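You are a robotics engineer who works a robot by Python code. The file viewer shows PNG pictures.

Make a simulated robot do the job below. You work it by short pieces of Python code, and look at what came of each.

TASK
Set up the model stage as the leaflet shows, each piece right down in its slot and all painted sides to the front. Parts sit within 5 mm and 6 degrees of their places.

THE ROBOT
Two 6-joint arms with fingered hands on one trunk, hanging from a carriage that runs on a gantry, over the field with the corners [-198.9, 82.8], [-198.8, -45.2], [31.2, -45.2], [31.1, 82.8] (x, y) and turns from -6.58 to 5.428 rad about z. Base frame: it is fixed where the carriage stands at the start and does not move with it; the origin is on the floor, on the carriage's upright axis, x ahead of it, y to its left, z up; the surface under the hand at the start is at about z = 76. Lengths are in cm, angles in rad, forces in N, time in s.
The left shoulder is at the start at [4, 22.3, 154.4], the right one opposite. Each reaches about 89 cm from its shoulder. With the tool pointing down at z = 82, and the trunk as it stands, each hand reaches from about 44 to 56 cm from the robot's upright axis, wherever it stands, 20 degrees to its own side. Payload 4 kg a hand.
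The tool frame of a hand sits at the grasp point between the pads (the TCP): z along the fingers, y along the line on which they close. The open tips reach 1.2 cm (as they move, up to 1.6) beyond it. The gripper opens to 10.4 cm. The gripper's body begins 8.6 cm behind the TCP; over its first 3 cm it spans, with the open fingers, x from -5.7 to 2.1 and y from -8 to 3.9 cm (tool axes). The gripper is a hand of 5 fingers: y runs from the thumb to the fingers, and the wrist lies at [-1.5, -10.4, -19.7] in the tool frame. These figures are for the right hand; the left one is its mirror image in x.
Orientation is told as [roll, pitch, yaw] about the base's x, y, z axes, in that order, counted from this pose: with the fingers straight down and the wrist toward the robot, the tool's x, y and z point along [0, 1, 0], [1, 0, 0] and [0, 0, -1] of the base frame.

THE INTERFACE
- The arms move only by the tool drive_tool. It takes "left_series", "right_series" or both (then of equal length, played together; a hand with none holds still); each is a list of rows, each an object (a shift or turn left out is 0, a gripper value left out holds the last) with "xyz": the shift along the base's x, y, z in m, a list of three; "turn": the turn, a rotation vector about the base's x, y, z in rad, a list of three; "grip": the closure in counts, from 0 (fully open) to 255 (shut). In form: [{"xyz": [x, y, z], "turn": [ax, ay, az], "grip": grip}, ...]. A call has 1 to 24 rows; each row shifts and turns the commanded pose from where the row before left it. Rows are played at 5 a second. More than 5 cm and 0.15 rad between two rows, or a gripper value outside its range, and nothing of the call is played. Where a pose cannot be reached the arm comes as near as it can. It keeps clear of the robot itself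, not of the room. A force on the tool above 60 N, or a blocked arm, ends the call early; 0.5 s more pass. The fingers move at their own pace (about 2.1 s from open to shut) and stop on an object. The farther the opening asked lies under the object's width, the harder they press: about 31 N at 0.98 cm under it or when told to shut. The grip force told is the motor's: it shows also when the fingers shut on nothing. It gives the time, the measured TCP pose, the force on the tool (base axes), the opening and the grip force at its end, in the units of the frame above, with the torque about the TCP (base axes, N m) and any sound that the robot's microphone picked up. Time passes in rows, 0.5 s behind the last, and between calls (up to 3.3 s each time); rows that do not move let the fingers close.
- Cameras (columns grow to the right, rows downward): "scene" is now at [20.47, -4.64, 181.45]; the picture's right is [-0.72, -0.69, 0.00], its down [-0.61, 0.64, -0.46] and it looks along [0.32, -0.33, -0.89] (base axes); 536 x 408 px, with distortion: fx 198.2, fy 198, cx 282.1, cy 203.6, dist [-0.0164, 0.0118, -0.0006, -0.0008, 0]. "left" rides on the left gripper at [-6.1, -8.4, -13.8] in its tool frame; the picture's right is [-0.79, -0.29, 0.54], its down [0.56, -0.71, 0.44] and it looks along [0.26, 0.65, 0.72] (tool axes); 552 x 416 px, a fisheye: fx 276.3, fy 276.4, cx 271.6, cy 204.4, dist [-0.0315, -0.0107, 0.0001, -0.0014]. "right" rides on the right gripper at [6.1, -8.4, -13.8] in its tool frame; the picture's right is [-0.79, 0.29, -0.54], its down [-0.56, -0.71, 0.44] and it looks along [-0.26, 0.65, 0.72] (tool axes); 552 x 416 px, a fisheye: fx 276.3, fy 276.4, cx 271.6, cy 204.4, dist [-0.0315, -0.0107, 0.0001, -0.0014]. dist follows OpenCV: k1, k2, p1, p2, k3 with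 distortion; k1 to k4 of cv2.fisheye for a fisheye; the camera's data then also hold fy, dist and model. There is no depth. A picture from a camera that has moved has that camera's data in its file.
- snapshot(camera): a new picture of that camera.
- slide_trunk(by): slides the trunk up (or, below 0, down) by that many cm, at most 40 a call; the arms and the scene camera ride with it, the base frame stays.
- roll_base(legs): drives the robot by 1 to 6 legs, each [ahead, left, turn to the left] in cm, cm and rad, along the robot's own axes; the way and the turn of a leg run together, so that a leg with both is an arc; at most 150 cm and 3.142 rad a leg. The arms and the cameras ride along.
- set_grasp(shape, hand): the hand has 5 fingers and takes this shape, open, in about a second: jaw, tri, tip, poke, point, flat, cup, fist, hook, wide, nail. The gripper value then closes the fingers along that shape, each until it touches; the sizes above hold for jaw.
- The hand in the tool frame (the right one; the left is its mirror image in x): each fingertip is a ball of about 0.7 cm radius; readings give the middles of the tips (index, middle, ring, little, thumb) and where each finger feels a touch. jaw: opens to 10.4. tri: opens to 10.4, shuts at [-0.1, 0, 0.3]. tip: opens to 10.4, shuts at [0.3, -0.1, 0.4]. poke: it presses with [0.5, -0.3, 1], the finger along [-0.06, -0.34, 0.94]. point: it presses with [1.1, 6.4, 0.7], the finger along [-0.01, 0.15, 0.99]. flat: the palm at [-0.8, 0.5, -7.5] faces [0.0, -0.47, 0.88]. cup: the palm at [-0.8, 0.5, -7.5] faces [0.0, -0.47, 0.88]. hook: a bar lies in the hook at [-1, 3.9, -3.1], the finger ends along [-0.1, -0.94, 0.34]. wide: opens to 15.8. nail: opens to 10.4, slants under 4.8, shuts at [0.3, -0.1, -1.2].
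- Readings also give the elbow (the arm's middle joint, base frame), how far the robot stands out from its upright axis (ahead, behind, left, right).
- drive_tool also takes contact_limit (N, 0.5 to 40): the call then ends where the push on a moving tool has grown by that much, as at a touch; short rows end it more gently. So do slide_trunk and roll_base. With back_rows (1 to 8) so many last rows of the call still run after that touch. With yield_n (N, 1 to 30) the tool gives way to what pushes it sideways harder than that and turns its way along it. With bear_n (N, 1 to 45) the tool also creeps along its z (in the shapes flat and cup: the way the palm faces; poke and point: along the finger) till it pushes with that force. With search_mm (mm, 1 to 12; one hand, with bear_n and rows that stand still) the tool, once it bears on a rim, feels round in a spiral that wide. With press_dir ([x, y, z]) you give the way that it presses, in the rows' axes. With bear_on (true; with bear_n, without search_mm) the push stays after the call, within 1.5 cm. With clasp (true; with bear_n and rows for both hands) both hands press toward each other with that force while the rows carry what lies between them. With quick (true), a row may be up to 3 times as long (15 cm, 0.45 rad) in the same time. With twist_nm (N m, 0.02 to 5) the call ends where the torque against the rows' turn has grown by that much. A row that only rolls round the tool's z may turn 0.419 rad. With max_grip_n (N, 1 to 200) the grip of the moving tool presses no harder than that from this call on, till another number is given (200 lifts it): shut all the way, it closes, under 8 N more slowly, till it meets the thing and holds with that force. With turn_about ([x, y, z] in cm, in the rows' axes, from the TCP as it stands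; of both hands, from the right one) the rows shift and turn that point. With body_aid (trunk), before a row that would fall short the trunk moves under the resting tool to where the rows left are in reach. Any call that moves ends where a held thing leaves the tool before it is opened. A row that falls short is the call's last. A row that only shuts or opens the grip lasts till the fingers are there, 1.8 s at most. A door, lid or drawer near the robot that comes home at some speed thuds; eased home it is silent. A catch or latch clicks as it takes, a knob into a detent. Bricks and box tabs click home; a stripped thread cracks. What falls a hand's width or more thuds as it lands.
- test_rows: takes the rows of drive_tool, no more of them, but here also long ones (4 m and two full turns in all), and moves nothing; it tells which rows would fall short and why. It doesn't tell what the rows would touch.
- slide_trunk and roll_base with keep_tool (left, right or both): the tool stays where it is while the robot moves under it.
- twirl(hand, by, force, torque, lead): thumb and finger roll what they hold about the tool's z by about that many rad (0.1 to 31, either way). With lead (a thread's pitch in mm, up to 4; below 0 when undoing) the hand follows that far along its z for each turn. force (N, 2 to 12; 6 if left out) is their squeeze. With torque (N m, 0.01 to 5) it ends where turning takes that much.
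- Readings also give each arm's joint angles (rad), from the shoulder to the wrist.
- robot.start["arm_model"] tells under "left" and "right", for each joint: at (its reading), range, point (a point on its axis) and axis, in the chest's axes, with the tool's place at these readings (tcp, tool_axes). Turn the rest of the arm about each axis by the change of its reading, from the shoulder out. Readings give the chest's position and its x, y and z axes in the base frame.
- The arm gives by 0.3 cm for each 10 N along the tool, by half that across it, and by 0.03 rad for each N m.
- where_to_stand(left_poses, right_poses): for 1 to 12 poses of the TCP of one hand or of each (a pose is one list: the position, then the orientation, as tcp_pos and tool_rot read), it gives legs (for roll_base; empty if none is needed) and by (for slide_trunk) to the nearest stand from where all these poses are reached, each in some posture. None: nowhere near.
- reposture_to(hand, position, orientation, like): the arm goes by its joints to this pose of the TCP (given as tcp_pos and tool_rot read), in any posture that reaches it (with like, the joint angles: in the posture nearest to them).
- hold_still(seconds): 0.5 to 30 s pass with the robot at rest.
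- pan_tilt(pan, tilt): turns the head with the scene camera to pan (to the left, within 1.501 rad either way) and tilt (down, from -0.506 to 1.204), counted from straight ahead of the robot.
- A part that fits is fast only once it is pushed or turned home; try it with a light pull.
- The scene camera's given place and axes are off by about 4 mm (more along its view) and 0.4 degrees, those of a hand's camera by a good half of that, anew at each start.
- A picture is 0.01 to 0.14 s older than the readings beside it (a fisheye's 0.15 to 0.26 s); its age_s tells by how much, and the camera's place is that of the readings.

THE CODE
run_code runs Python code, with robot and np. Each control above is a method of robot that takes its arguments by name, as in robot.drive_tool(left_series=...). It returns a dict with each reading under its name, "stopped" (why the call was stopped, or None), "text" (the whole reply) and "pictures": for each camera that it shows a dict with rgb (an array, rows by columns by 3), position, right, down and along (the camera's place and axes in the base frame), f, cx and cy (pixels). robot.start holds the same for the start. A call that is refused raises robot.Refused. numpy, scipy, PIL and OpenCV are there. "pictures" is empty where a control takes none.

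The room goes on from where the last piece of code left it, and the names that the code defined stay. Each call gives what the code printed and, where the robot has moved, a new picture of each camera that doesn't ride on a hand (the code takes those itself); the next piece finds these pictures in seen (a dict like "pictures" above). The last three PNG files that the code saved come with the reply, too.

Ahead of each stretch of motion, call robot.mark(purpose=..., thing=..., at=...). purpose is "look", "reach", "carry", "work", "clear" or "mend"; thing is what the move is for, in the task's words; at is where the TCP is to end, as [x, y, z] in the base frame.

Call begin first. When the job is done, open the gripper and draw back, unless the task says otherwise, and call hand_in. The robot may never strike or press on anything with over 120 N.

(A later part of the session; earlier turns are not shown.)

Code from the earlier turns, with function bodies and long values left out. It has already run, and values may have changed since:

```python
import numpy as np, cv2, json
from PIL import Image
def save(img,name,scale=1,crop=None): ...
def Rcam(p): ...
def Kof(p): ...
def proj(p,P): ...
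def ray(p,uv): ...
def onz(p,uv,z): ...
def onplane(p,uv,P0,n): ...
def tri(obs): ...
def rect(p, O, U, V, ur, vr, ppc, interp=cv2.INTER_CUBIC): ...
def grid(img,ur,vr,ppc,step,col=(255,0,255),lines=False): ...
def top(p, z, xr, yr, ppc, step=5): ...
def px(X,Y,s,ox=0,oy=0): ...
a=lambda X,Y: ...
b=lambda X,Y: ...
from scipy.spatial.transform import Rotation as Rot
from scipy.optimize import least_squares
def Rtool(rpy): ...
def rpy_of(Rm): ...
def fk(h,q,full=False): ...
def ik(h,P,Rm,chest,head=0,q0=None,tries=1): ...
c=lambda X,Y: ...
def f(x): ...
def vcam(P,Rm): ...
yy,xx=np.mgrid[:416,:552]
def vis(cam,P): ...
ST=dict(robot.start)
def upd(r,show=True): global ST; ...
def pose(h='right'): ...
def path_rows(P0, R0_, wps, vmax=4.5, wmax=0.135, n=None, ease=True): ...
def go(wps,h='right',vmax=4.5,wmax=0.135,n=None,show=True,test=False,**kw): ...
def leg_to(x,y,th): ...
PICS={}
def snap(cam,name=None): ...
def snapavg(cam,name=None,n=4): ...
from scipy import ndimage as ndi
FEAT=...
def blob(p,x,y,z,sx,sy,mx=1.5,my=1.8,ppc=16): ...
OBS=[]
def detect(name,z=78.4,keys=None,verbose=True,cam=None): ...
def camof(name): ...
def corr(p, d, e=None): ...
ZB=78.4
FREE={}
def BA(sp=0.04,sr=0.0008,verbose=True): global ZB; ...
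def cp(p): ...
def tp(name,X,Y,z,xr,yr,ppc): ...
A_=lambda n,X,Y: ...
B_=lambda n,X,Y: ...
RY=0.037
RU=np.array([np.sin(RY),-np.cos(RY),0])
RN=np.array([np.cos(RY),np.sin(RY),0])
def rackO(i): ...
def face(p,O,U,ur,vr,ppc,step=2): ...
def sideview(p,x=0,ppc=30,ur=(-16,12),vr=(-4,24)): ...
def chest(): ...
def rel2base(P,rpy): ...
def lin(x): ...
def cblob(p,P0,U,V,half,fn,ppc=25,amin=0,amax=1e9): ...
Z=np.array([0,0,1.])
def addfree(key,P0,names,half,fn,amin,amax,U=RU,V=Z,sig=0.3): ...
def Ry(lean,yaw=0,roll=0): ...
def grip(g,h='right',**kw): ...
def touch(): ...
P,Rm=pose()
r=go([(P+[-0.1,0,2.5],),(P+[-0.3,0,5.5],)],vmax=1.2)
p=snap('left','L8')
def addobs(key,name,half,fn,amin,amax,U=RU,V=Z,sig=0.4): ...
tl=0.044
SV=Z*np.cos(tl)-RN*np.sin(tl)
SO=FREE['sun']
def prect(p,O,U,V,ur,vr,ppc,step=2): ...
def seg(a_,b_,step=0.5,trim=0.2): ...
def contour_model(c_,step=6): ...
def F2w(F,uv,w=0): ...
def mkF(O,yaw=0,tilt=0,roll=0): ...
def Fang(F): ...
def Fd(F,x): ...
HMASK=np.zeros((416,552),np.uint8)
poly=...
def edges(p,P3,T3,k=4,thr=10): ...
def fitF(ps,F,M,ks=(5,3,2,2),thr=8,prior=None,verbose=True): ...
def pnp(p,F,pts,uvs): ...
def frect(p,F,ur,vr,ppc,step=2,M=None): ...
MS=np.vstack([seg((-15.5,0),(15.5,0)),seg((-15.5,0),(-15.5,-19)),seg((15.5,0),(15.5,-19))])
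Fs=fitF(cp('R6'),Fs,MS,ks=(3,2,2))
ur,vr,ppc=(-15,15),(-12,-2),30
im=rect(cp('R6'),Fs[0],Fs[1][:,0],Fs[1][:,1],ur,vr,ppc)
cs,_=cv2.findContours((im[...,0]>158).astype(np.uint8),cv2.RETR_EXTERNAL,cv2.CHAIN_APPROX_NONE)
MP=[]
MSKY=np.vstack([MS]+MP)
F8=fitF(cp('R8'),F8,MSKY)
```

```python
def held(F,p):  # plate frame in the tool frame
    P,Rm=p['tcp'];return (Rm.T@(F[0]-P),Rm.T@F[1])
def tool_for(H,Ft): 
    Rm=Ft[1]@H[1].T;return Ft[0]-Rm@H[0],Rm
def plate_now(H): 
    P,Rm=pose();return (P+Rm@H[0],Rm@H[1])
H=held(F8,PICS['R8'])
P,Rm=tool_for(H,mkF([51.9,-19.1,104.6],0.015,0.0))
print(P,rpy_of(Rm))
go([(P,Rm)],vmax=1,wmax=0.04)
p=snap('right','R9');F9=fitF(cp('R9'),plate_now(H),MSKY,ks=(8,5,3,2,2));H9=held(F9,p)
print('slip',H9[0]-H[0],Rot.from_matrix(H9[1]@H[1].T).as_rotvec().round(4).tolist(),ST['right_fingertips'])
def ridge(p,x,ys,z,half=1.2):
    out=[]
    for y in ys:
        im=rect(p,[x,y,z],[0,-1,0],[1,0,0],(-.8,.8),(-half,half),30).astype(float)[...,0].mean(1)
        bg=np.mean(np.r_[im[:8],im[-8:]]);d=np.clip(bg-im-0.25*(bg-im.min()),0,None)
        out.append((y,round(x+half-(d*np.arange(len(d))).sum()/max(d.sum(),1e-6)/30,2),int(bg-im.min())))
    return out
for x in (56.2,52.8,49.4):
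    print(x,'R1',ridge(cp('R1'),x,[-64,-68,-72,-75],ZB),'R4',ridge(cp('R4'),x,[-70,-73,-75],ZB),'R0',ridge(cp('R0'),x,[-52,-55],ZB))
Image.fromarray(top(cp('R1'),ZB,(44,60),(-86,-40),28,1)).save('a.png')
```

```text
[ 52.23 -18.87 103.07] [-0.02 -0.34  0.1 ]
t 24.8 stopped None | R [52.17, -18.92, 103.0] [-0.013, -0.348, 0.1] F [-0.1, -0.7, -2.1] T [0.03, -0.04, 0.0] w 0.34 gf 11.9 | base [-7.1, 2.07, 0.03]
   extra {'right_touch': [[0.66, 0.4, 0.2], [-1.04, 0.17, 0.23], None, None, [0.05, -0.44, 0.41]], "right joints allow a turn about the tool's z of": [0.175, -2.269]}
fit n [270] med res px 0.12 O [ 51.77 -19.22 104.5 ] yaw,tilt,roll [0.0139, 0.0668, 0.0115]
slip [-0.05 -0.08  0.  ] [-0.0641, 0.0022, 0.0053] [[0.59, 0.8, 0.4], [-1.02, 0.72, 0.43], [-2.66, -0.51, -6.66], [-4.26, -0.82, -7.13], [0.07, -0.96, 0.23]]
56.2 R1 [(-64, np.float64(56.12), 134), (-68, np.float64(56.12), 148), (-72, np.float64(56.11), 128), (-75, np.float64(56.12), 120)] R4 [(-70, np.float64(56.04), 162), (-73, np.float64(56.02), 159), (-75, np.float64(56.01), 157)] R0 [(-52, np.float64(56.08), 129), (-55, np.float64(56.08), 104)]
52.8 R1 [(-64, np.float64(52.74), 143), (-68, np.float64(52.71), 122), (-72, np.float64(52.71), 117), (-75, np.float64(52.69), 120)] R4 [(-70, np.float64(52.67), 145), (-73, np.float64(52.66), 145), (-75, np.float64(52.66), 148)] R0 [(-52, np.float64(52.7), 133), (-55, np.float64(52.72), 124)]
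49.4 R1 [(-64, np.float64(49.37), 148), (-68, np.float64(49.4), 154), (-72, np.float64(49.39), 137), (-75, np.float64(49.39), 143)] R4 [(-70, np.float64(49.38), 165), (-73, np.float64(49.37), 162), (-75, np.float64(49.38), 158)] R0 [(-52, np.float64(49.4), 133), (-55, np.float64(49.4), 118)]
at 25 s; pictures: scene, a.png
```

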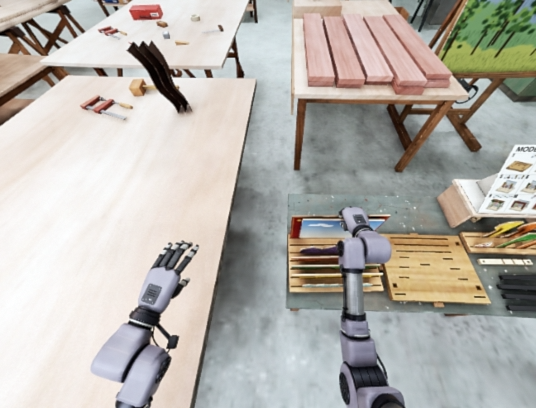

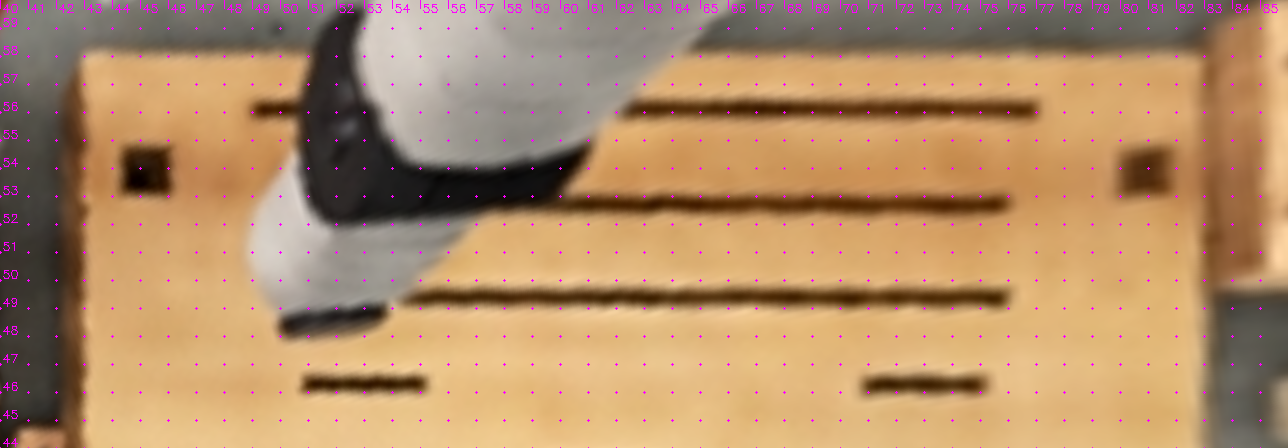

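```python
BC=np.array([43.3,-63.0])
SLOT={k:(FEAT[k][0],FEAT[k][1],FEAT[k][3]) for k in FEAT if k[0]!='h'}
for k in ('oL','oR','yL','yR','gL','gR','boat'): SLOT[k]=SLOT[k][:2]+(4.35,)
for k in ('pL','pR'): SLOT[k]=SLOT[k][:2]+(4.65,)
SLOT.update(sky=(56.08,-63.02,28.15),mount=(52.70,-63.02,26.15),wave=(49.38,-63.02,26.15))
def slot_model(keys,w=0.55):
    # base frame model in (u=-y, v=x), as for a plate lying flat
    out=[]
    for k in keys:
        if k in SLOT:
            x,y,L=SLOT[k];hw=w/2
        else: x,y=FEAT[k][:2];L=1.7;hw=0.85
        for s_ in(-1,1):
            out.append(seg((-y-L/2,x+s_*hw),(-y+L/2,x+s_*hw),0.5,0.35))
            e=seg((-y+s_*L/2,x-hw),(-y+s_*L/2,x+hw),0.3,hw*0.7);out.append(e);out.append(e)
    return np.vstack(out)
P,Rm=pose()
go([(P+[0.1,0,0.3],Ry(0.16,0.098,-0.025))],vmax=1,wmax=0.05)
p=snap('right','R10')
F10=fitF(cp('R10'),mkF(F9[0]+[0.1,0,0.3],0.014,0.0),MSKY,ks=(10,6,3,2,2));H=held(F10,p)
print(leg_to(-5.0,-41.8,0.016))
```

```text
t 26.6 stopped None | R [52.34, -18.89, 103.26] [-0.024, -0.155, 0.095] F [0.1, -0.5, -2.5] T [0.01, -0.02, 0.04] w 0.38 gf 12.2 | base [-7.1, 2.07, 0.03]
   extra {'right_touch': [[0.59, 0.31, 0.27], [-0.98, 0.18, 0.32], None, None, [-0.01, -0.37, 0.29]], "right joints allow a turn about the tool's z of": [0.175, -2.094]}
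fit n [270] med res px 0.17 O [ 51.92 -19.11 104.72] yaw,tilt,roll [0.0331, -0.0018, -0.0007]
[1.0905324391740283, -43.907051211552705, -0.013999999999999999]
at 27 s; pictures: scene
```

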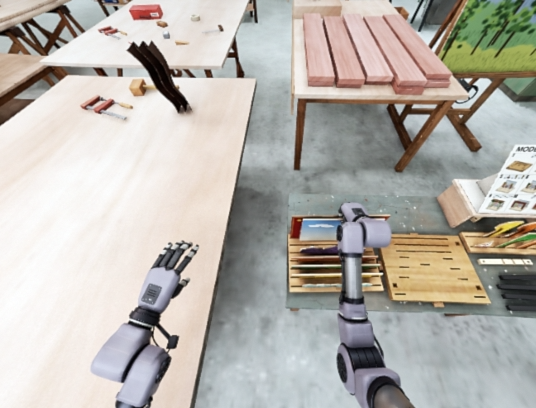

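```python
upd(robot.roll_base(legs=[leg_to(-5.2,-39.9,-0.002)]))
p=snap('right','R11');save(p['rgb'],'a.png',2)
MSKY2=np.vstack([MSKY,seg((-15.5,-20),(-14,-20),0.3),seg((14,-20),(15.5,-20),0.3),seg((-14,-20),(14,-20))])
F=fitF(cp('R11'),plate_now(H),MSKY2,ks=(8,5,3,2,2));H2=held(F,p)
print('slip',H2[0]-H[0],Rot.from_matrix(H2[1]@H[1].T).as_rotvec().round(4).tolist());H=H2
Image.fromarray(top(cp('R11'),ZB,(36,62),(-86,-40),28,2)).save('b.png')
```

```text
t 29.3 stopped None | R [53.67, -62.78, 103.35] [-0.024, -0.157, 0.062] F [-0.3, 0.5, -1.4] T [0.01, -0.03, -0.01] w 0.38 gf 12.3 | base [-5.31, -39.82, -0.005]
   extra {'right_touch': [[0.58, 0.44, 0.37], [-1.04, 0.18, 0.34], None, None, [-0.09, -0.36, 0.28]]}
fit n [334] med res px 0.12 O [ 53.22 -62.95 104.86] yaw,tilt,roll [0.0018, 0.0065, -0.0173]
slip [ 0.04 -0.01 -0.05] [-0.0054, -0.0167, -0.0042]
at 29 s; pictures: scene, a.png, b.png
```

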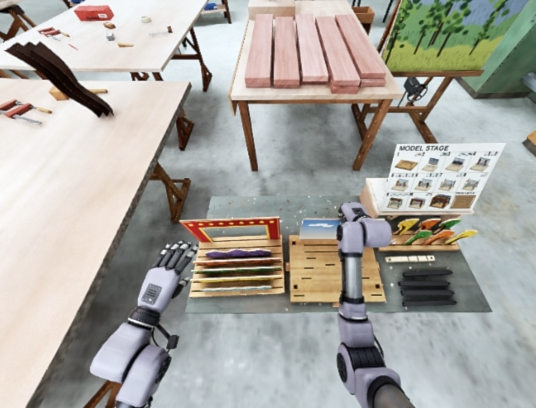

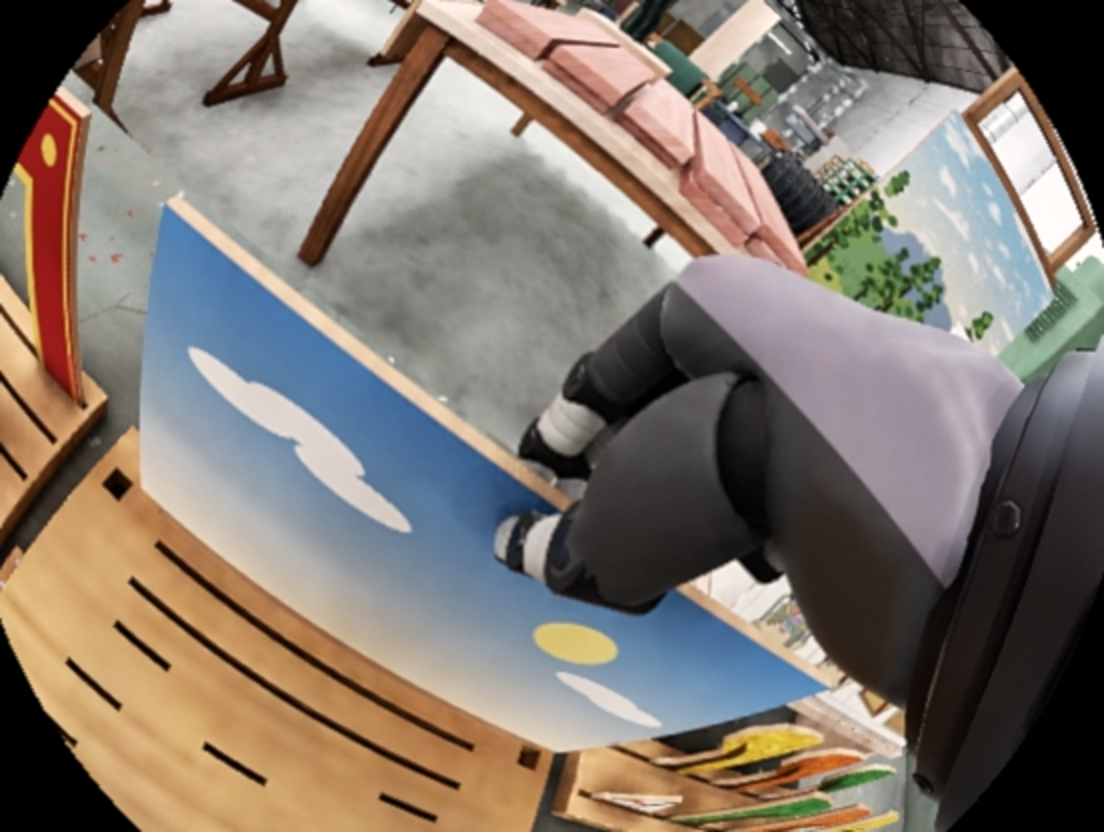

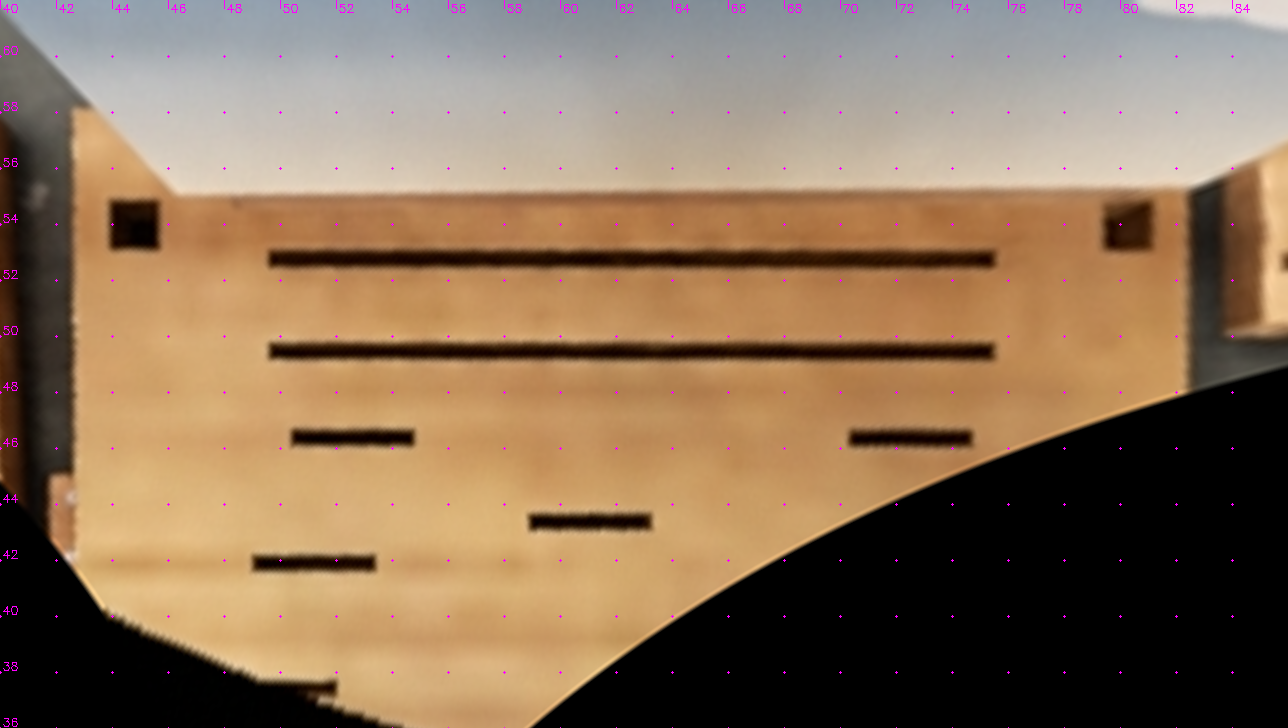

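```python
FB0=(np.array([0,0,ZB]),np.array([[0,-1,0],[1,0,0],[0,0,1.]]).T)
def anchor(p,keys,verbose=True,ks=(6,3,2,2),pr=(.3,.3,.15,.003,.003,.004)):
    # re-place the camera so that the base's slots fall on the model; returns the corrected camera
    q=cp(p);M=slot_model(keys);P3=F2w(FB0,M);T3=M[:,2:3]*FB0[1][:,0]+M[:,3:4]*FB0[1][:,1]
    x=np.zeros(6)
    # coarse: shift that makes the slots darkest
    C=np.vstack([[[SLOT[k][0],SLOT[k][1]+s,ZB] for s in np.linspace(-SLOT[k][2]/2+.1,SLOT[k][2]/2-.1,12)] for k in keys if k in SLOT]+[[[FEAT[k][0]+s,FEAT[k][1]+t,ZB] for s in(-.7,0,.7) for t in(-.7,0,.7)] for k in keys if k not in SLOT])
    g=q['rgb'][...,0].astype(np.float32);best=None
    for dx in np.arange(-.6,.61,.1):
        for dy in np.arange(-.7,.71,.1):
            uv=proj(q,C-[dx,dy,0]).astype(np.float32);v=cv2.remap(g,uv[:,:1],uv[:,1:],cv2.INTER_LINEAR,borderValue=200).mean()
            if best is None or v<best[0]: best=(v,dx,dy)
    x[:2]=best[1:]
    for k in (2,1.5,1.5):
        e,n,ok=edges(corr(q,np.zeros(6),x),P3,T3,k,14)
        f=lambda x:np.r_[((proj(corr(q,np.zeros(6),x),P3[ok])-e[ok])*n[ok]).sum(1)/0.5,x/np.array(pr)]
        r=least_squares(f,x,loss='soft_l1',x_scale=[1,1,1,.03,.03,.03]);x=r.x
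    if verbose: print('anchor n',ok.sum(),'med',round(float(np.median(abs(r.fun[:-6]))*0.5),2),'shift',x[:3],'mrad',(x[3:]*1000).round(1))
    return corr(q,np.zeros(6),x)
def refresh():
    return upd(robot.hold_still(seconds=0.5),False)
p=snap('right','R12')
print(p['position'],PICS['R11']['position'])
K=['mount','wave','oL','oR','yL','boat','hBL']
q=anchor(PICS['R11'],K);q=anchor(p,K)
F=fitF(q,plate_now(H),MSKY2,ks=(8,5,3,2,2))
```

```text
[ 42.86 -56.97 115.61] [ 42.86 -56.97 115.61]
anchor n 330 med 0.1 shift [-0.1  -0.11  0.13] mrad [-8.2  0.3 -0.9]
anchor n 330 med 0.11 shift [-0.1  -0.11  0.14] mrad [-8.1  0.3 -0.9]
fit n [334] med res px 0.12 O [ 53.11 -63.16 105.04] yaw,tilt,roll [0.001, 0.0062, -0.0254]
at 29 s; pictures: none, as the robot has not moved
```

```python
def tcp_in(q):
    # tool pose that belongs to an (anchored) camera
    p0=cp({k:v for k,v in q['raw'].items()});P,Rm=q['raw']['tcp']
    dR=Rcam(q).T@Rcam(p0);return q['position']+dR@(P-p0['position']),dR@Rm
CUR={}
def measure(M,keys,name=None,ks=(8,5,3,2,2),prior=None,F0=None,thr=8,verbose=True):
    global H
    p=snap('right',name);q=anchor(p,keys,verbose);q['raw']=p
    P,Rm=tcp_in(q)
    F=fitF(q,F0 or (P+Rm@H[0],Rm@H[1]),M,ks=ks,prior=prior,thr=thr,verbose=verbose)
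    H=(Rm.T@(F[0]-P),Rm.T@F[1]);CUR.update(q=q,F=F,P=P,R=Rm,p=p)
    return F
def shift(d,rot=(0,0,0),about=None,**kw):
    # move the held thing: turn by rot about the point 'about' (model frame), then shift by d
    dR=Rot.from_rotvec(rot).as_matrix();Pm=CUR['P'];ab=Pm if about is None else np.array(about,float)
    dP=ab+dR@(Pm-ab)+np.array(d,float)-Pm
    P,Rm=pose();r=go([(P+dP,dR@Rm)],**kw)
    CUR['P']=Pm+dP;return r
TH=0.5
def foot(F,hw,v): return F2w(F,[(-hw,v),(hw,v)],-TH/2)
F=measure(MSKY2,K);ft=foot(F,13.97,-21.4);print(ft)
tgt=np.array([56.08,-49.15,ZB+0.5])
shift(tgt-ft[0],(0,0,-Fang(F)[0]),ft[0],vmax=1.2)
F=measure(MSKY2,K,'R13');ft=foot(F,13.97,-21.4);print(ft)
Image.fromarray(top(CUR['q'],ZB,(48,60),(-82,-44),36,2)).save('b.png')
```

```text
anchor n 330 med 0.11 shift [-0.1  -0.11  0.14] mrad [-8.2  0.3 -0.9]
fit n [334] med res px 0.12 O [ 53.11 -63.16 105.04] yaw,tilt,roll [0.0009, 0.0061, -0.0257]
[[ 53.48 -49.74  83.3 ]
 [ 53.5  -77.67  84.01]]
t 31.3 stopped None | R [56.14, -62.34, 100.0] [-0.025, -0.157, 0.062] F [-0.2, -0.6, -1.7] T [-0.02, 0.0, -0.02] w 0.38 gf 11.4 | base [-5.31, -39.86, -0.005]
   extra {'right_touch': [[0.59, 0.25, 0.22], [-1.04, 0.15, 0.27], None, None, [0.09, -0.48, 0.21]], "right joints allow a turn about the tool's z of": [0.349, -2.094]}
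anchor n 271 med 0.25 shift [-0. -0.  0.] mrad [0. 0. 0.]
fit n [318] med res px 0.42 O [ 55.94 -62.06 101.46] yaw,tilt,roll [-0.0093, -0.0115, -0.0312]
[[ 56.05 -48.76  79.64]
 [ 55.81 -76.7   80.51]]
at 31 s; pictures: scene, b.png
```

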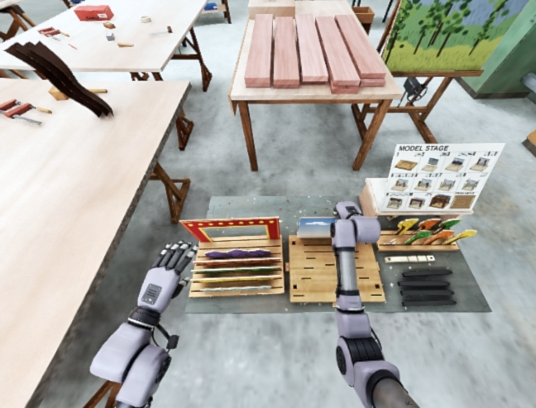

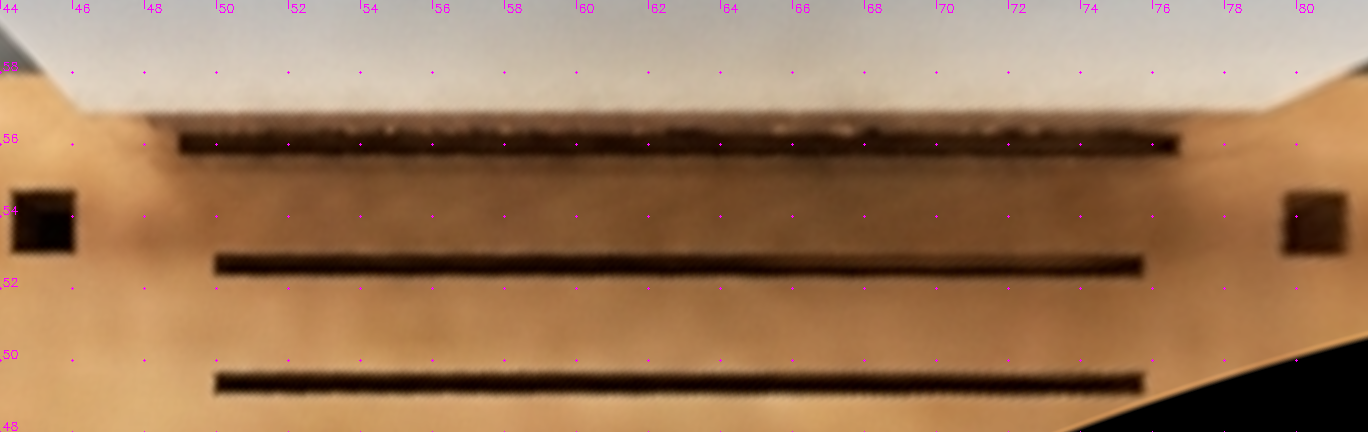

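```python
def anchor(p,keys,verbose=True,pr=(.3,.3,.2,.006,.006,.006)):
    q=cp(p);M=slot_model(keys);P3=F2w(FB0,M);T3=M[:,2:3]*FB0[1][:,0]+M[:,3:4]*FB0[1][:,1]
    x=np.zeros(6)
    C=np.vstack([[[SLOT[k][0],SLOT[k][1]+s,ZB] for s in np.linspace(-SLOT[k][2]/2+.1,SLOT[k][2]/2-.1,12)] for k in keys if k in SLOT]+[[[FEAT[k][0]+s,FEAT[k][1]+t,ZB] for s in(-.7,0,.7) for t in(-.7,0,.7)] for k in keys if k not in SLOT])
    g=q['rgb'][...,0].astype(np.float32);best=None
    for dx in np.arange(-.6,.61,.1):
        for dy in np.arange(-.7,.71,.1):
            uv=proj(q,C-[dx,dy,0]).astype(np.float32);v=cv2.remap(g,uv[:,:1],uv[:,1:],cv2.INTER_LINEAR,borderValue=200).mean()
            if best is None or v<best[0]: best=(v,dx,dy)
    x[:2]=best[1:]
    for k in (3,3,2,1.5):
        e,n,ok=edges(corr(q,np.zeros(6),x),P3,T3,k,12)
        f=lambda d:np.r_[((proj(corr(q,np.zeros(6),x+d),P3[ok])-e[ok])*n[ok]).sum(1)/0.5,(x+d)/np.array(pr)]
        r=least_squares(f,np.zeros(6),loss='soft_l1',x_scale=[1,1,1,.03,.03,.03]);x=x+r.x
    if verbose: print('anchor n',ok.sum(),'med',round(float(np.median(abs(r.fun[:-6]))*0.5),2),'shift',x[:3],'mrad',(x[3:]*1000).round(1))
    return corr(q,np.zeros(6),x)
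H=held(fitF(cp('R12'),mkF([53.22,-62.95,104.86],0.002,0.0065,-0.017),MSKY2,verbose=False),PICS['R12'])
K=['mount','wave','oL','oR','yL','boat','hBL','hBR']
F=measure(MSKY2,K,'R14');ft=foot(F,13.97,-21.4);print(ft)
Image.fromarray(frect(CUR['q'],F,(-18,18),(-25,2),36,M=MSKY2)).save('a.png')
Image.fromarray(top(CUR['q'],ZB,(48,60),(-82,-44),36,2)).save('b.png')
```

```text
anchor n 288 med 0.14 shift [0.11 0.01 0.32] mrad [-3.2  3.9  0.7]
fit n [317] med res px 0.43 O [ 56.01 -62.08 101.76] yaw,tilt,roll [-0.0083, -0.0149, -0.0338]
[[ 56.03 -48.84  79.9 ]
 [ 55.82 -76.76  80.84]]
at 31 s; pictures: a.png, b.png
```

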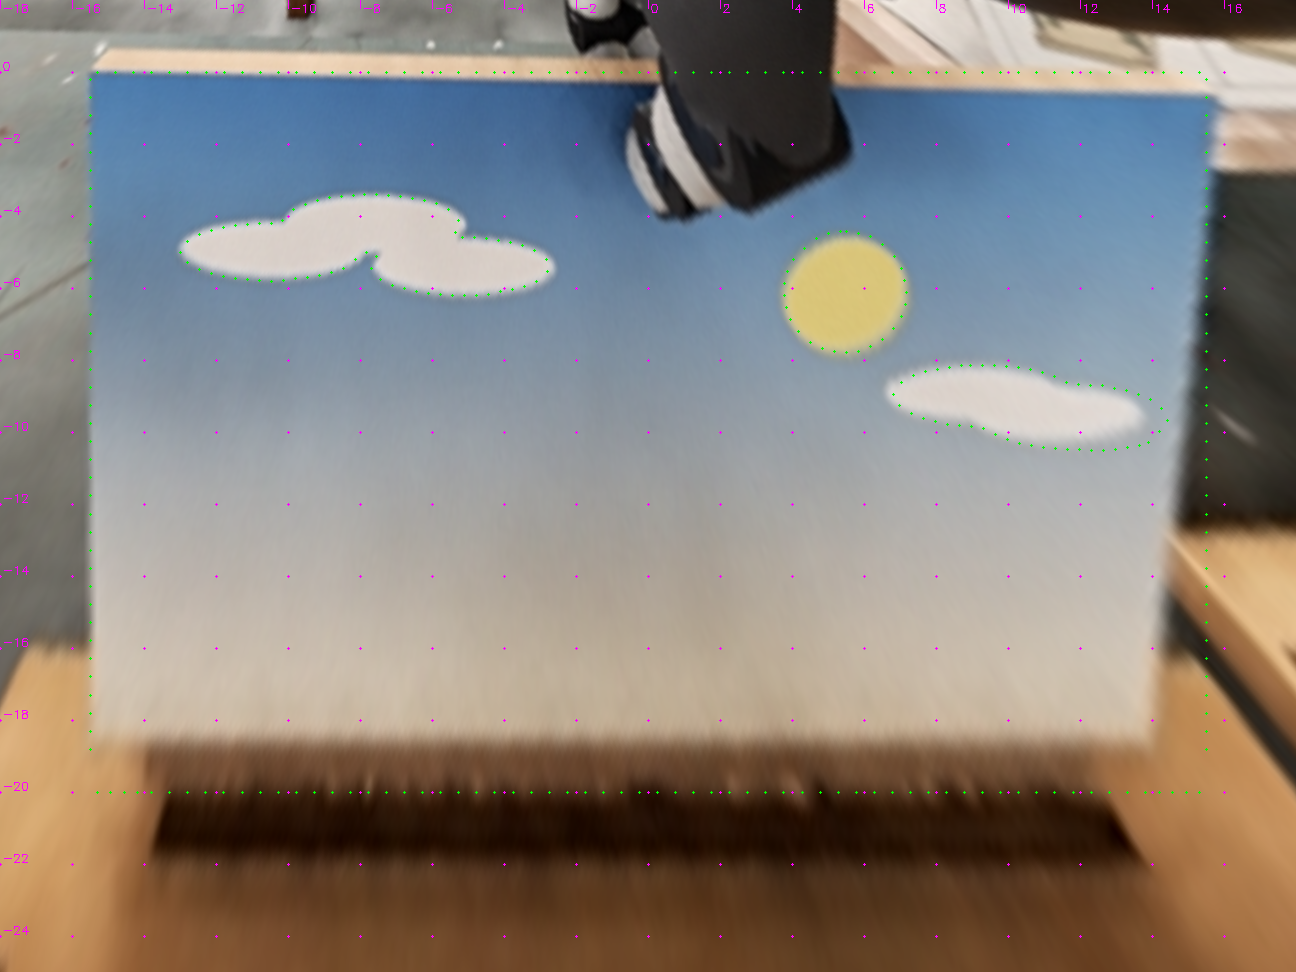

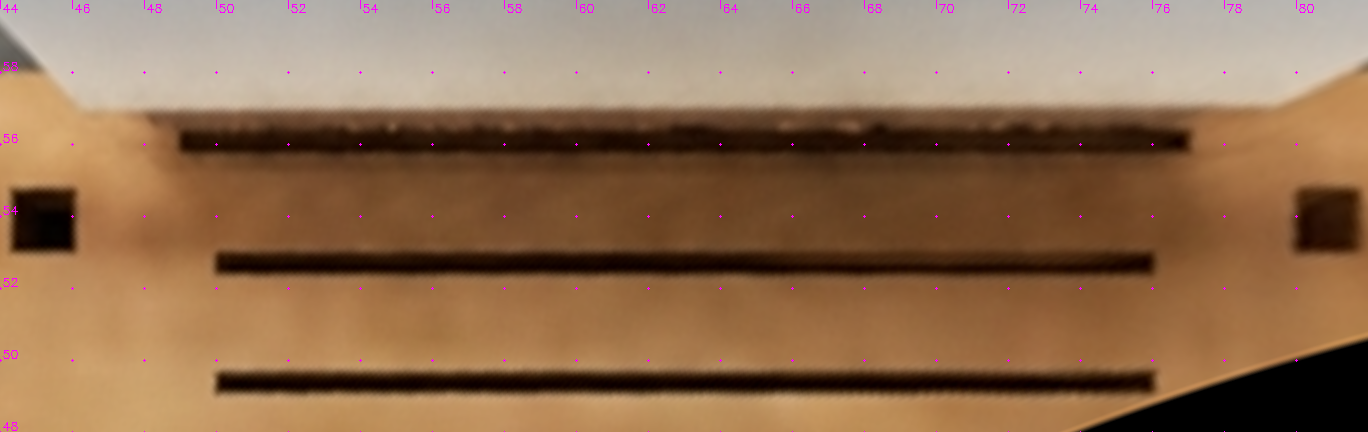

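```python
def fit1(ps,F,M,ks,thr,prior,F0):
    for i,k in enumerate(ks):
        T3=M[:,2:3]*F[1][:,0]+M[:,3:4]*F[1][:,1]
        E=[edges(p,F2w(F,M),T3,k,thr) for p in ps]
        def f(x):
            G_=Fd(F,x);r=[((proj(p,F2w(G_,M[ok]))-e[ok])*n[ok]).sum(1)/0.3 for p,(e,n,ok) in zip(ps,E) if ok.any()]
            if prior is not None:
                pv=F0[2] if len(F0)>2 else np.zeros(3)
                r.append(np.r_[(G_[0]+G_[1]@pv)-(F0[0]+F0[1]@pv),Rot.from_matrix(G_[1]@F0[1].T).as_rotvec()]/prior)
            return np.concatenate(r)
        r=least_squares(f,np.zeros(6),loss='soft_l1' if k>2.5 else 'cauchy',x_scale=[1,1,1,.05,.05,.05],max_nfev=15);F=Fd(F,r.x)
    res=abs(r.fun[:-6] if prior is not None else r.fun)*0.3
    return F,np.exp(-(res/0.4)**2).sum(),np.median(res),len(res)
def fitF(ps,F,M,ks=(6,4,3,2,2),thr=8,prior=None,verbose=True,multi=(0.03,0.02),pivot=(0,-1.5,-0.25)):
    if not isinstance(ps,list): ps=[ps]
    pv=np.array(pivot);C=F[0]+F[1]@pv;best=None
    starts=[(0,0,0)]
    if multi: starts+=[(0,s*multi[0],0) for s in(-2,-1,1,2)]+[(s*multi[1],0,0) for s in(-1,1)]+[(0,0,s*multi[1]) for s in(-1,1)]
    for rv in starts:
        dR=Rot.from_rotvec(rv).as_matrix();G_=(C+dR@(F[0]-C),dR@F[1])
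        o=fit1(ps,G_,M,ks,thr,prior,(F[0],F[1],pv))
        if best is None or o[1]>best[1]: best=o
    F=best[0]
    if verbose: print('fit n',best[3],'of',len(M),'score',round(best[1]),'med',round(float(best[2]),2),'O',F[0],'yaw,tilt,roll',np.round(Fang(F),4).tolist())
    return F
H=held(fitF(cp('R12'),mkF([53.22,-62.95,104.86],0.002,0.0065,-0.017),MSKY2,verbose=False),PICS['R12'])
F=measure(MSKY2,K,'R14');ft=foot(F,13.97,-21.4);print(ft)
Image.fromarray(frect(CUR['q'],F,(-18,18),(-25,2),30,M=MSKY2)).save('a.png')
```

```text
anchor n 288 med 0.14 shift [0.12 0.02 0.32] mrad [-3.2  4.   0.7]
fit n 334 of 346 score 259 med 0.11 O [ 55.79 -62.4  101.71] yaw,tilt,roll [0.0028, 0.0227, -0.0017]
[[ 56.48 -48.46  80.29]
 [ 56.56 -76.4   80.34]]
at 31 s; pictures: a.png
```

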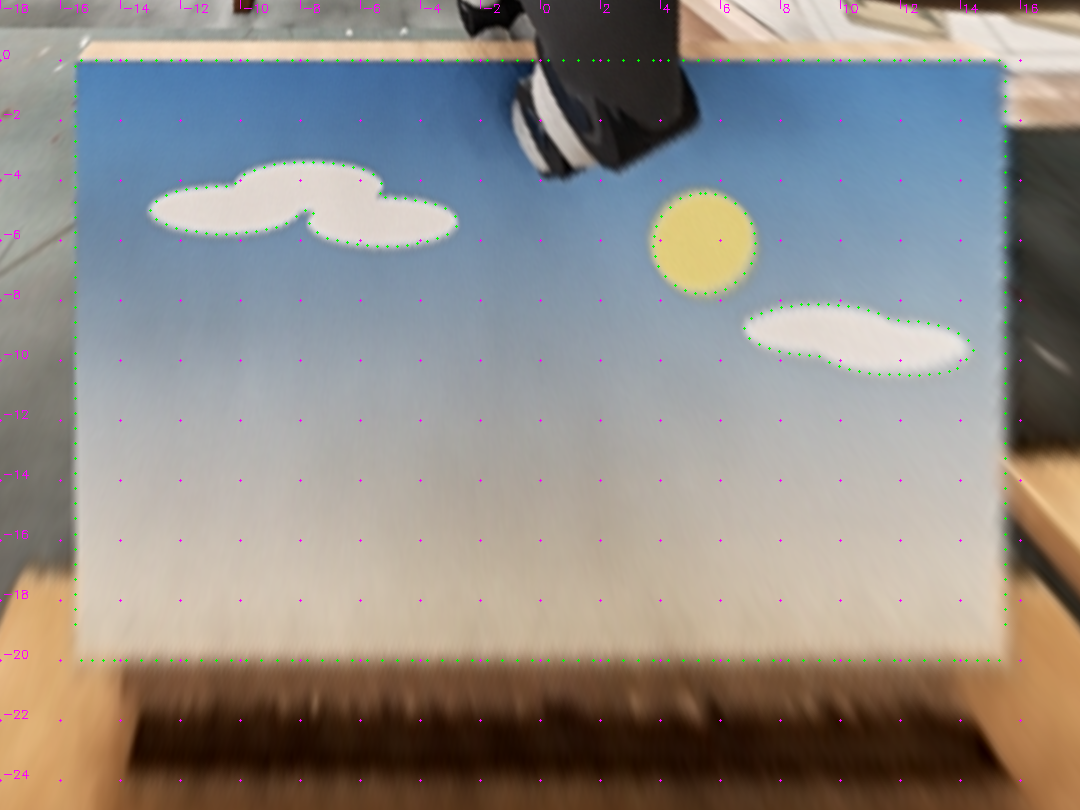

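```python
def center_err(F,hw,v,key):
    ft=foot(F,hw,v);c_=ft.mean(0);s_=SLOT[key]
    print('foot',ft.round(2).tolist(),'err x L/R',(ft[:,0]-s_[0]).round(2),'y',round(c_[1]-s_[1],2),'z',(ft[:,2]-ZB).round(2))
    return c_,np.array([s_[0]-c_[0],s_[1]-c_[1],ZB-ft[:,2].min()])
c_,e=center_err(F,13.97,-21.4,'sky')
shift([e[0],e[1],e[2]+0.3],(0,0,-Fang(F)[0]),c_,n=4)
F=measure(MSKY2,K,'R15');c_,e=center_err(F,13.97,-21.4,'sky')
Image.fromarray(top(CUR['q'],ZB,(50,60),(-82,-44),36,2)).save('b.png')
```

```text
foot [[56.48, -48.46, 80.29], [56.56, -76.4, 80.34]] err x L/R [0.4  0.48] y 0.59 z [0.72 0.77]
t 32.4 stopped None | R [55.7, -62.85, 99.56] [-0.025, -0.157, 0.062] F [-0.5, -0.5, -2.1] T [0.03, 0.01, 0.0] w 0.38 gf 11.9 | base [-5.31, -39.86, -0.005]
   extra {'right_touch': [[0.61, 0.31, 0.22], [-1.01, 0.19, 0.34], None, None, [-0.03, -0.43, 0.24]], "right joints allow a turn about the tool's z of": [0.349, -2.269]}
anchor n 294 med 0.16 shift [0.13 0.21 0.31] mrad [-4.3  1.7  0.1]
fit n 334 of 346 score 262 med 0.11 O [ 55.28 -62.89 101.35] yaw,tilt,roll [0.0031, 0.0238, 0.0076]
foot [[55.99, -48.75, 80.06], [56.08, -76.7, 79.85]] err x L/R [-0.09  0.  ] y 0.3 z [0.49 0.28]
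at 32 s; pictures: scene, b.png
```

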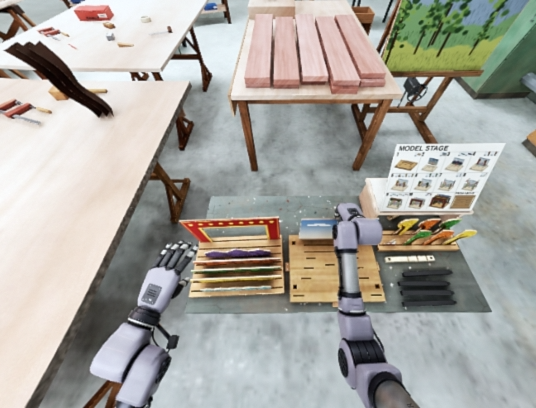

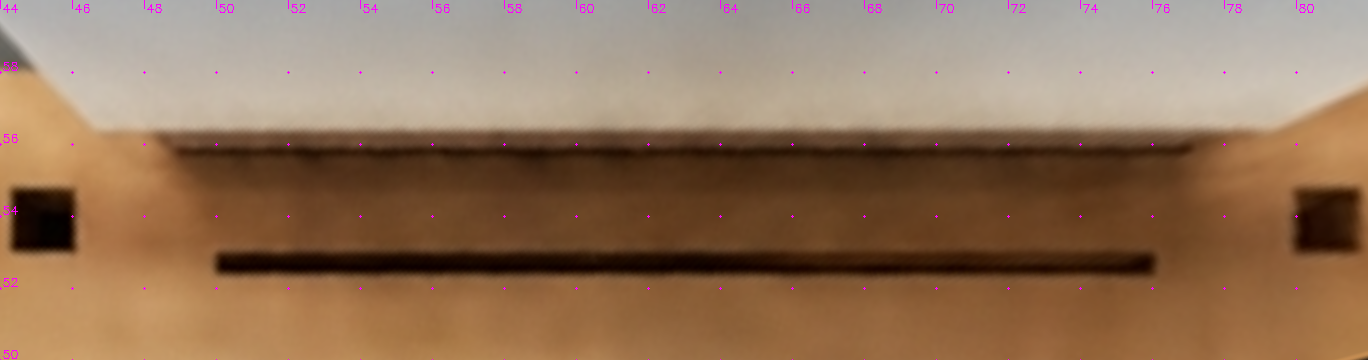

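```python
P,Rm=pose()
rows=[{'xyz':[0.0002,-0.0015,0]},{'xyz':[0.0001,-0.0015,-0.0005]},{'xyz':[0,0,-0.001]}]+[{'xyz':[0,0,-0.0015]}]*6
r=upd(robot.drive_tool(right_series=rows,contact_limit=2.5))
F=measure(MSKY2,K,'R16');c_,e=center_err(F,13.97,-21.4,'sky')
Image.fromarray(top(CUR['q'],ZB,(50,60),(-82,-44),36,2)).save('b.png')
```

```text
t 33.9 stopped stopped in row 5 (right hand): the force on the tool changed by as much as was asked; the commanded pose now lies on the row's line, as far along as the tool got | R [55.79, -63.16, 99.65] [-0.025, -0.157, 0.062] F [0.5, -0.1, -0.6] T [0.0, 0.03, 0.02] w 0.33 gf 12.7 | base [-5.31, -39.87, -0.005]
   extra {'right_touch': [[0.55, 0.36, 0.24], [-1.08, 0.2, 0.3], None, None, [0.04, -0.37, 0.27]], "right joints allow a turn about the tool's z of": [0.349, -2.094], 'stopped in row 5 (right hand)': "the force on the tool changed by as much as was asked; the commanded pose now lies on the row's line, as far along as the tool got"}
anchor n 294 med 0.13 shift [0.09 0.11 0.17] mrad [-3.1  3.5 -1.2]
fit n 334 of 346 score 259 med 0.1 O [ 55.33 -63.16 101.23] yaw,tilt,roll [0.0015, 0.0123, 0.0003]
foot [[55.82, -49.18, 79.83], [55.86, -77.12, 79.82]] err x L/R [-0.26 -0.22] y -0.13 z [0.26 0.25]
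at 34 s; pictures: scene, b.png
```

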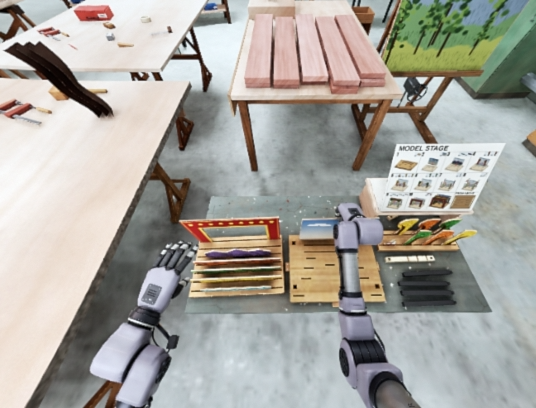

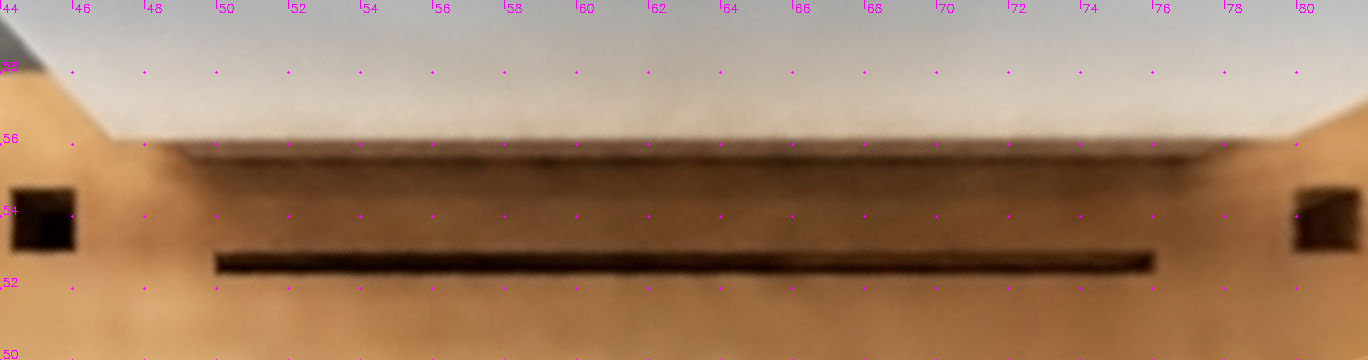

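```python
robot.mark(purpose='work',thing='sky backdrop into its slot',at=[56.0,-63.0,98.0])
rows=[{'xyz':[0,0,0.001],'grip':255},{'xyz':[0.0005,0.0003,0.001]},{'xyz':[0.0006,0.0004,0.0005]},{'xyz':[0.0006,0.0003,0]}]
r=upd(robot.drive_tool(right_series=rows,max_grip_n=25))
for i in range(3):
    F=measure(MSKY2,K,'R17');c_,e=center_err(F,13.97,-21.6,'sky')
    if i<2: r=upd(robot.hold_still(seconds=0.6))
```

```text
t 34.9 stopped None | R [55.84, -63.04, 99.84] [-0.025, -0.157, 0.062] F [1.0, 0.4, -2.3] T [-0.01, -0.01, 0.0] w 0.16 gf 25.0 | base [-5.31, -39.86, -0.005]
   extra {'right_touch': [[0.59, 0.32, 0.19], [-1.0, 0.32, 0.27], None, None, [-0.07, -0.3, 0.34]], "right joints allow a turn about the tool's z of": [0.349, -2.094]}
anchor n 294 med 0.16 shift [-0.02  0.06  0.23] mrad [-3.5  3.3  0.7]
fit n 333 of 346 score 258 med 0.13 O [ 55.43 -63.18 101.47] yaw,tilt,roll [0.0273, 0.012, 0.0062]
foot [[55.55, -49.06, 79.95], [56.31, -77.0, 79.78]] err x L/R [-0.53  0.23] y -0.01 z [0.39 0.21]
t 35.5 stopped None | R [55.84, -63.05, 99.84] [-0.025, -0.157, 0.062] F [0.4, 0.0, -1.2] T [0.01, 0.01, 0.01] w 0.16 gf 24.8 | base [-5.31, -39.86, -0.005]
   extra {'left_mean force': [-0.07, -0.07, -0.17], 'right_mean force': [0.08, -0.04, -2.13], 'right_touch': [[0.64, 0.31, 0.18], [-1.12, 0.27, 0.38], None, None, [-0.06, -0.25, 0.32]]}
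anchor n 294 med 0.15 shift [0.03 0.13 0.2 ] mrad [-3.2  2.6  1.2]
fit n 333 of 346 score 260 med 0.11 O [ 55.5  -63.09 101.44] yaw,tilt,roll [0.028, 0.0116, 0.0101]
foot [[55.6, -48.89, 79.98], [56.38, -76.83, 79.7]] err x L/R [-0.48  0.3 ] y 0.16 z [0.41 0.13]
t 36.1 stopped None | R [55.84, -63.06, 99.83] [-0.025, -0.157, 0.062] F [0.4, 0.6, -1.9] T [0.02, 0.0, 0.02] w 0.16 gf 25.7 | base [-5.31, -39.86, -0.005]
   extra {'left_mean force': [-0.15, 0.08, -0.05], 'right_mean force': [-0.04, 0.41, -2.34], 'right_touch': [[0.56, 0.24, 0.15], [-1.07, 0.33, 0.33], None, None, [-0.08, -0.36, 0.28]]}
anchor n 294 med 0.16 shift [0.04 0.14 0.2 ] mrad [-3.3  2.9  1.1]
fit n 333 of 346 score 259 med 0.12 O [ 55.49 -63.1  101.44] yaw,tilt,roll [0.0282, 0.0111, 0.0067]
foot [[55.58, -48.96, 79.93], [56.37, -76.91, 79.74]] err x L/R [-0.5   0.29] y 0.08 z [0.36 0.18]
at 36 s; pictures: scene
```

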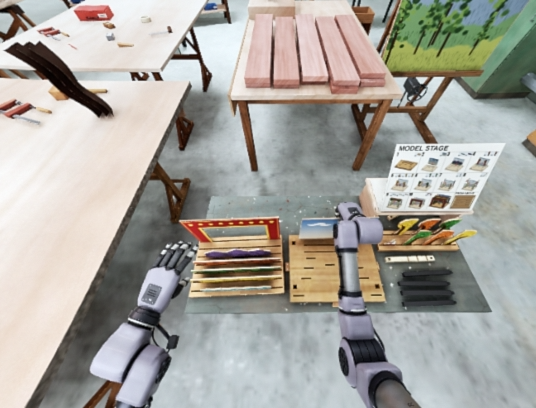

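```python
shift([e[0],e[1],0.0],(0,0,-Fang(F)[0]),c_,n=4)
F=measure(MSKY2,K,'R18');c_,e=center_err(F,13.97,-21.6,'sky')
Image.fromarray(top(CUR['q'],ZB,(50,60),(-82,-44),36,2)).save('b.png')
```

```text
t 37.4 stopped None | R [56.04, -63.02, 99.76] [-0.024, -0.154, 0.033] F [-0.7, 0.7, -2.6] T [0.03, -0.01, 0.01] w 0.15 gf 25.1 | base [-5.31, -39.86, -0.005]
   extra {'right_touch': [[0.62, 0.33, 0.33], [-0.96, 0.18, 0.36], None, None, [0.01, -0.19, 0.24]], "right joints allow a turn about the tool's z of": [0.349, -2.094]}
anchor n 294 med 0.13 shift [0.03 0.07 0.32] mrad [-3.7  2.3 -0.2]
fit n 334 of 346 score 259 med 0.11 O [ 55.62 -63.13 101.48] yaw,tilt,roll [-0.0231, 0.0172, 0.013]
foot [[56.56, -48.89, 80.06], [55.91, -76.83, 79.7]] err x L/R [ 0.48 -0.17] y 0.16 z [0.49 0.13]
at 37 s; pictures: scene, b.png
```

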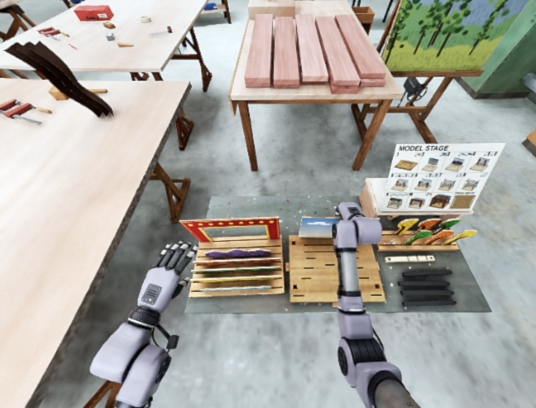

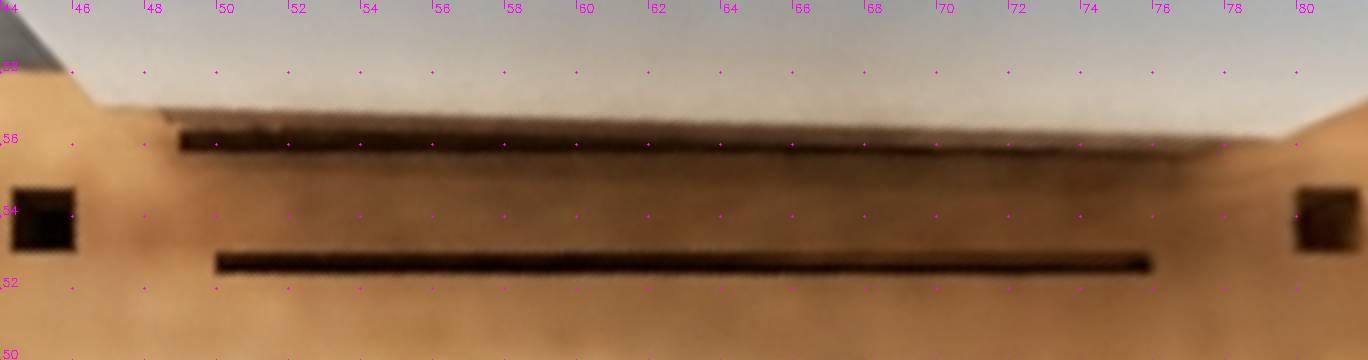

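```python
F=measure(MSKY2,K,'R19');c_,e=center_err(F,13.97,-21.6,'sky')
r=upd(robot.hold_still(seconds=1.0));print(ST['right_fingertips'])
F=measure(MSKY2,K,'R19');c_,e=center_err(F,13.97,-21.6,'sky')
```

```text
anchor n 294 med 0.13 shift [0.02 0.07 0.32] mrad [-3.5  2.1 -0.2]
fit n 334 of 346 score 258 med 0.13 O [ 55.62 -63.13 101.48] yaw,tilt,roll [-0.023, 0.0173, 0.0131]
foot [[56.56, -48.89, 80.07], [55.91, -76.84, 79.7]] err x L/R [ 0.48 -0.17] y 0.16 z [0.5  0.14]
t 38.4 stopped None | R [56.03, -63.03, 99.75] [-0.024, -0.154, 0.033] F [-0.3, -0.6, -2.1] T [0.03, 0.03, -0.03] w 0.15 gf 25.0 | base [-5.31, -39.86, -0.005]
   extra {'left_mean force': [0.23, 0.11, -0.05], 'right_mean force': [0.02, -0.01, -2.26], 'right_touch': [[0.65, 0.22, 0.35], [-1.08, 0.25, 0.26], None, None, [0.07, -0.26, 0.26]]}
[[0.63, 0.72, 0.3], [-1.02, 0.68, 0.4], [-2.62, -0.38, -6.53], [-4.3, -0.69, -7.12], [0.03, -0.9, 0.16]]
anchor n 294 med 0.13 shift [0.02 0.02 0.24] mrad [-2.9  2.7 -0.2]
fit n 334 of 346 score 259 med 0.12 O [ 55.6  -63.18 101.38] yaw,tilt,roll [-0.0214, 0.0147, 0.0126]
foot [[56.46, -48.94, 79.97], [55.87, -76.89, 79.61]] err x L/R [ 0.38 -0.21] y 0.1 z [0.4  0.05]
at 38 s; pictures: scene
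```

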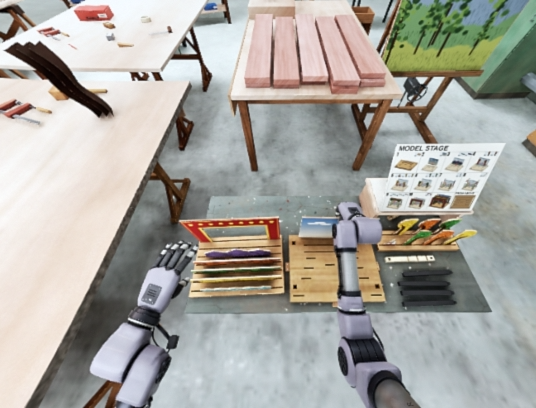

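```python
ft=foot(F,13.97,-21.6)
tgt=np.array([56.08,-76.75,ZB+0.15])
shift(tgt-ft[1],(0.025,0,0.018),ft[1],n=6)
F=measure(MSKY2,K,'R20');c_,e=center_err(F,13.97,-21.6,'sky')
Image.fromarray(top(CUR['q'],ZB,(50,60),(-82,-44),36,2)).save('b.png')
```

```text
t 40.1 stopped None | R [55.98, -63.41, 100.3] [0.005, -0.155, 0.043] F [0.4, 0.4, -2.9] T [-0.01, 0.0, -0.03] w 0.15 gf 25.2 | base [-5.31, -39.86, -0.005]
   extra {'right_touch': [[0.65, 0.36, 0.28], [-1.0, 0.2, 0.32], None, None, [0.07, -0.28, 0.26]], "right joints allow a turn about the tool's z of": [0.524, -2.094]}
anchor n 294 med 0.14 shift [0.15 0.19 0.1 ] mrad [-2.2  1.   1. ]
fit n 334 of 346 score 262 med 0.1 O [ 55.61 -63.53 101.9 ] yaw,tilt,roll [-0.0053, 0.0151, 0.0321]
foot [[56.25, -48.87, 80.77], [56.12, -76.81, 79.87]] err x L/R [0.17 0.04] y 0.18 z [1.2 0.3]
at 40 s; pictures: scene, b.png
```

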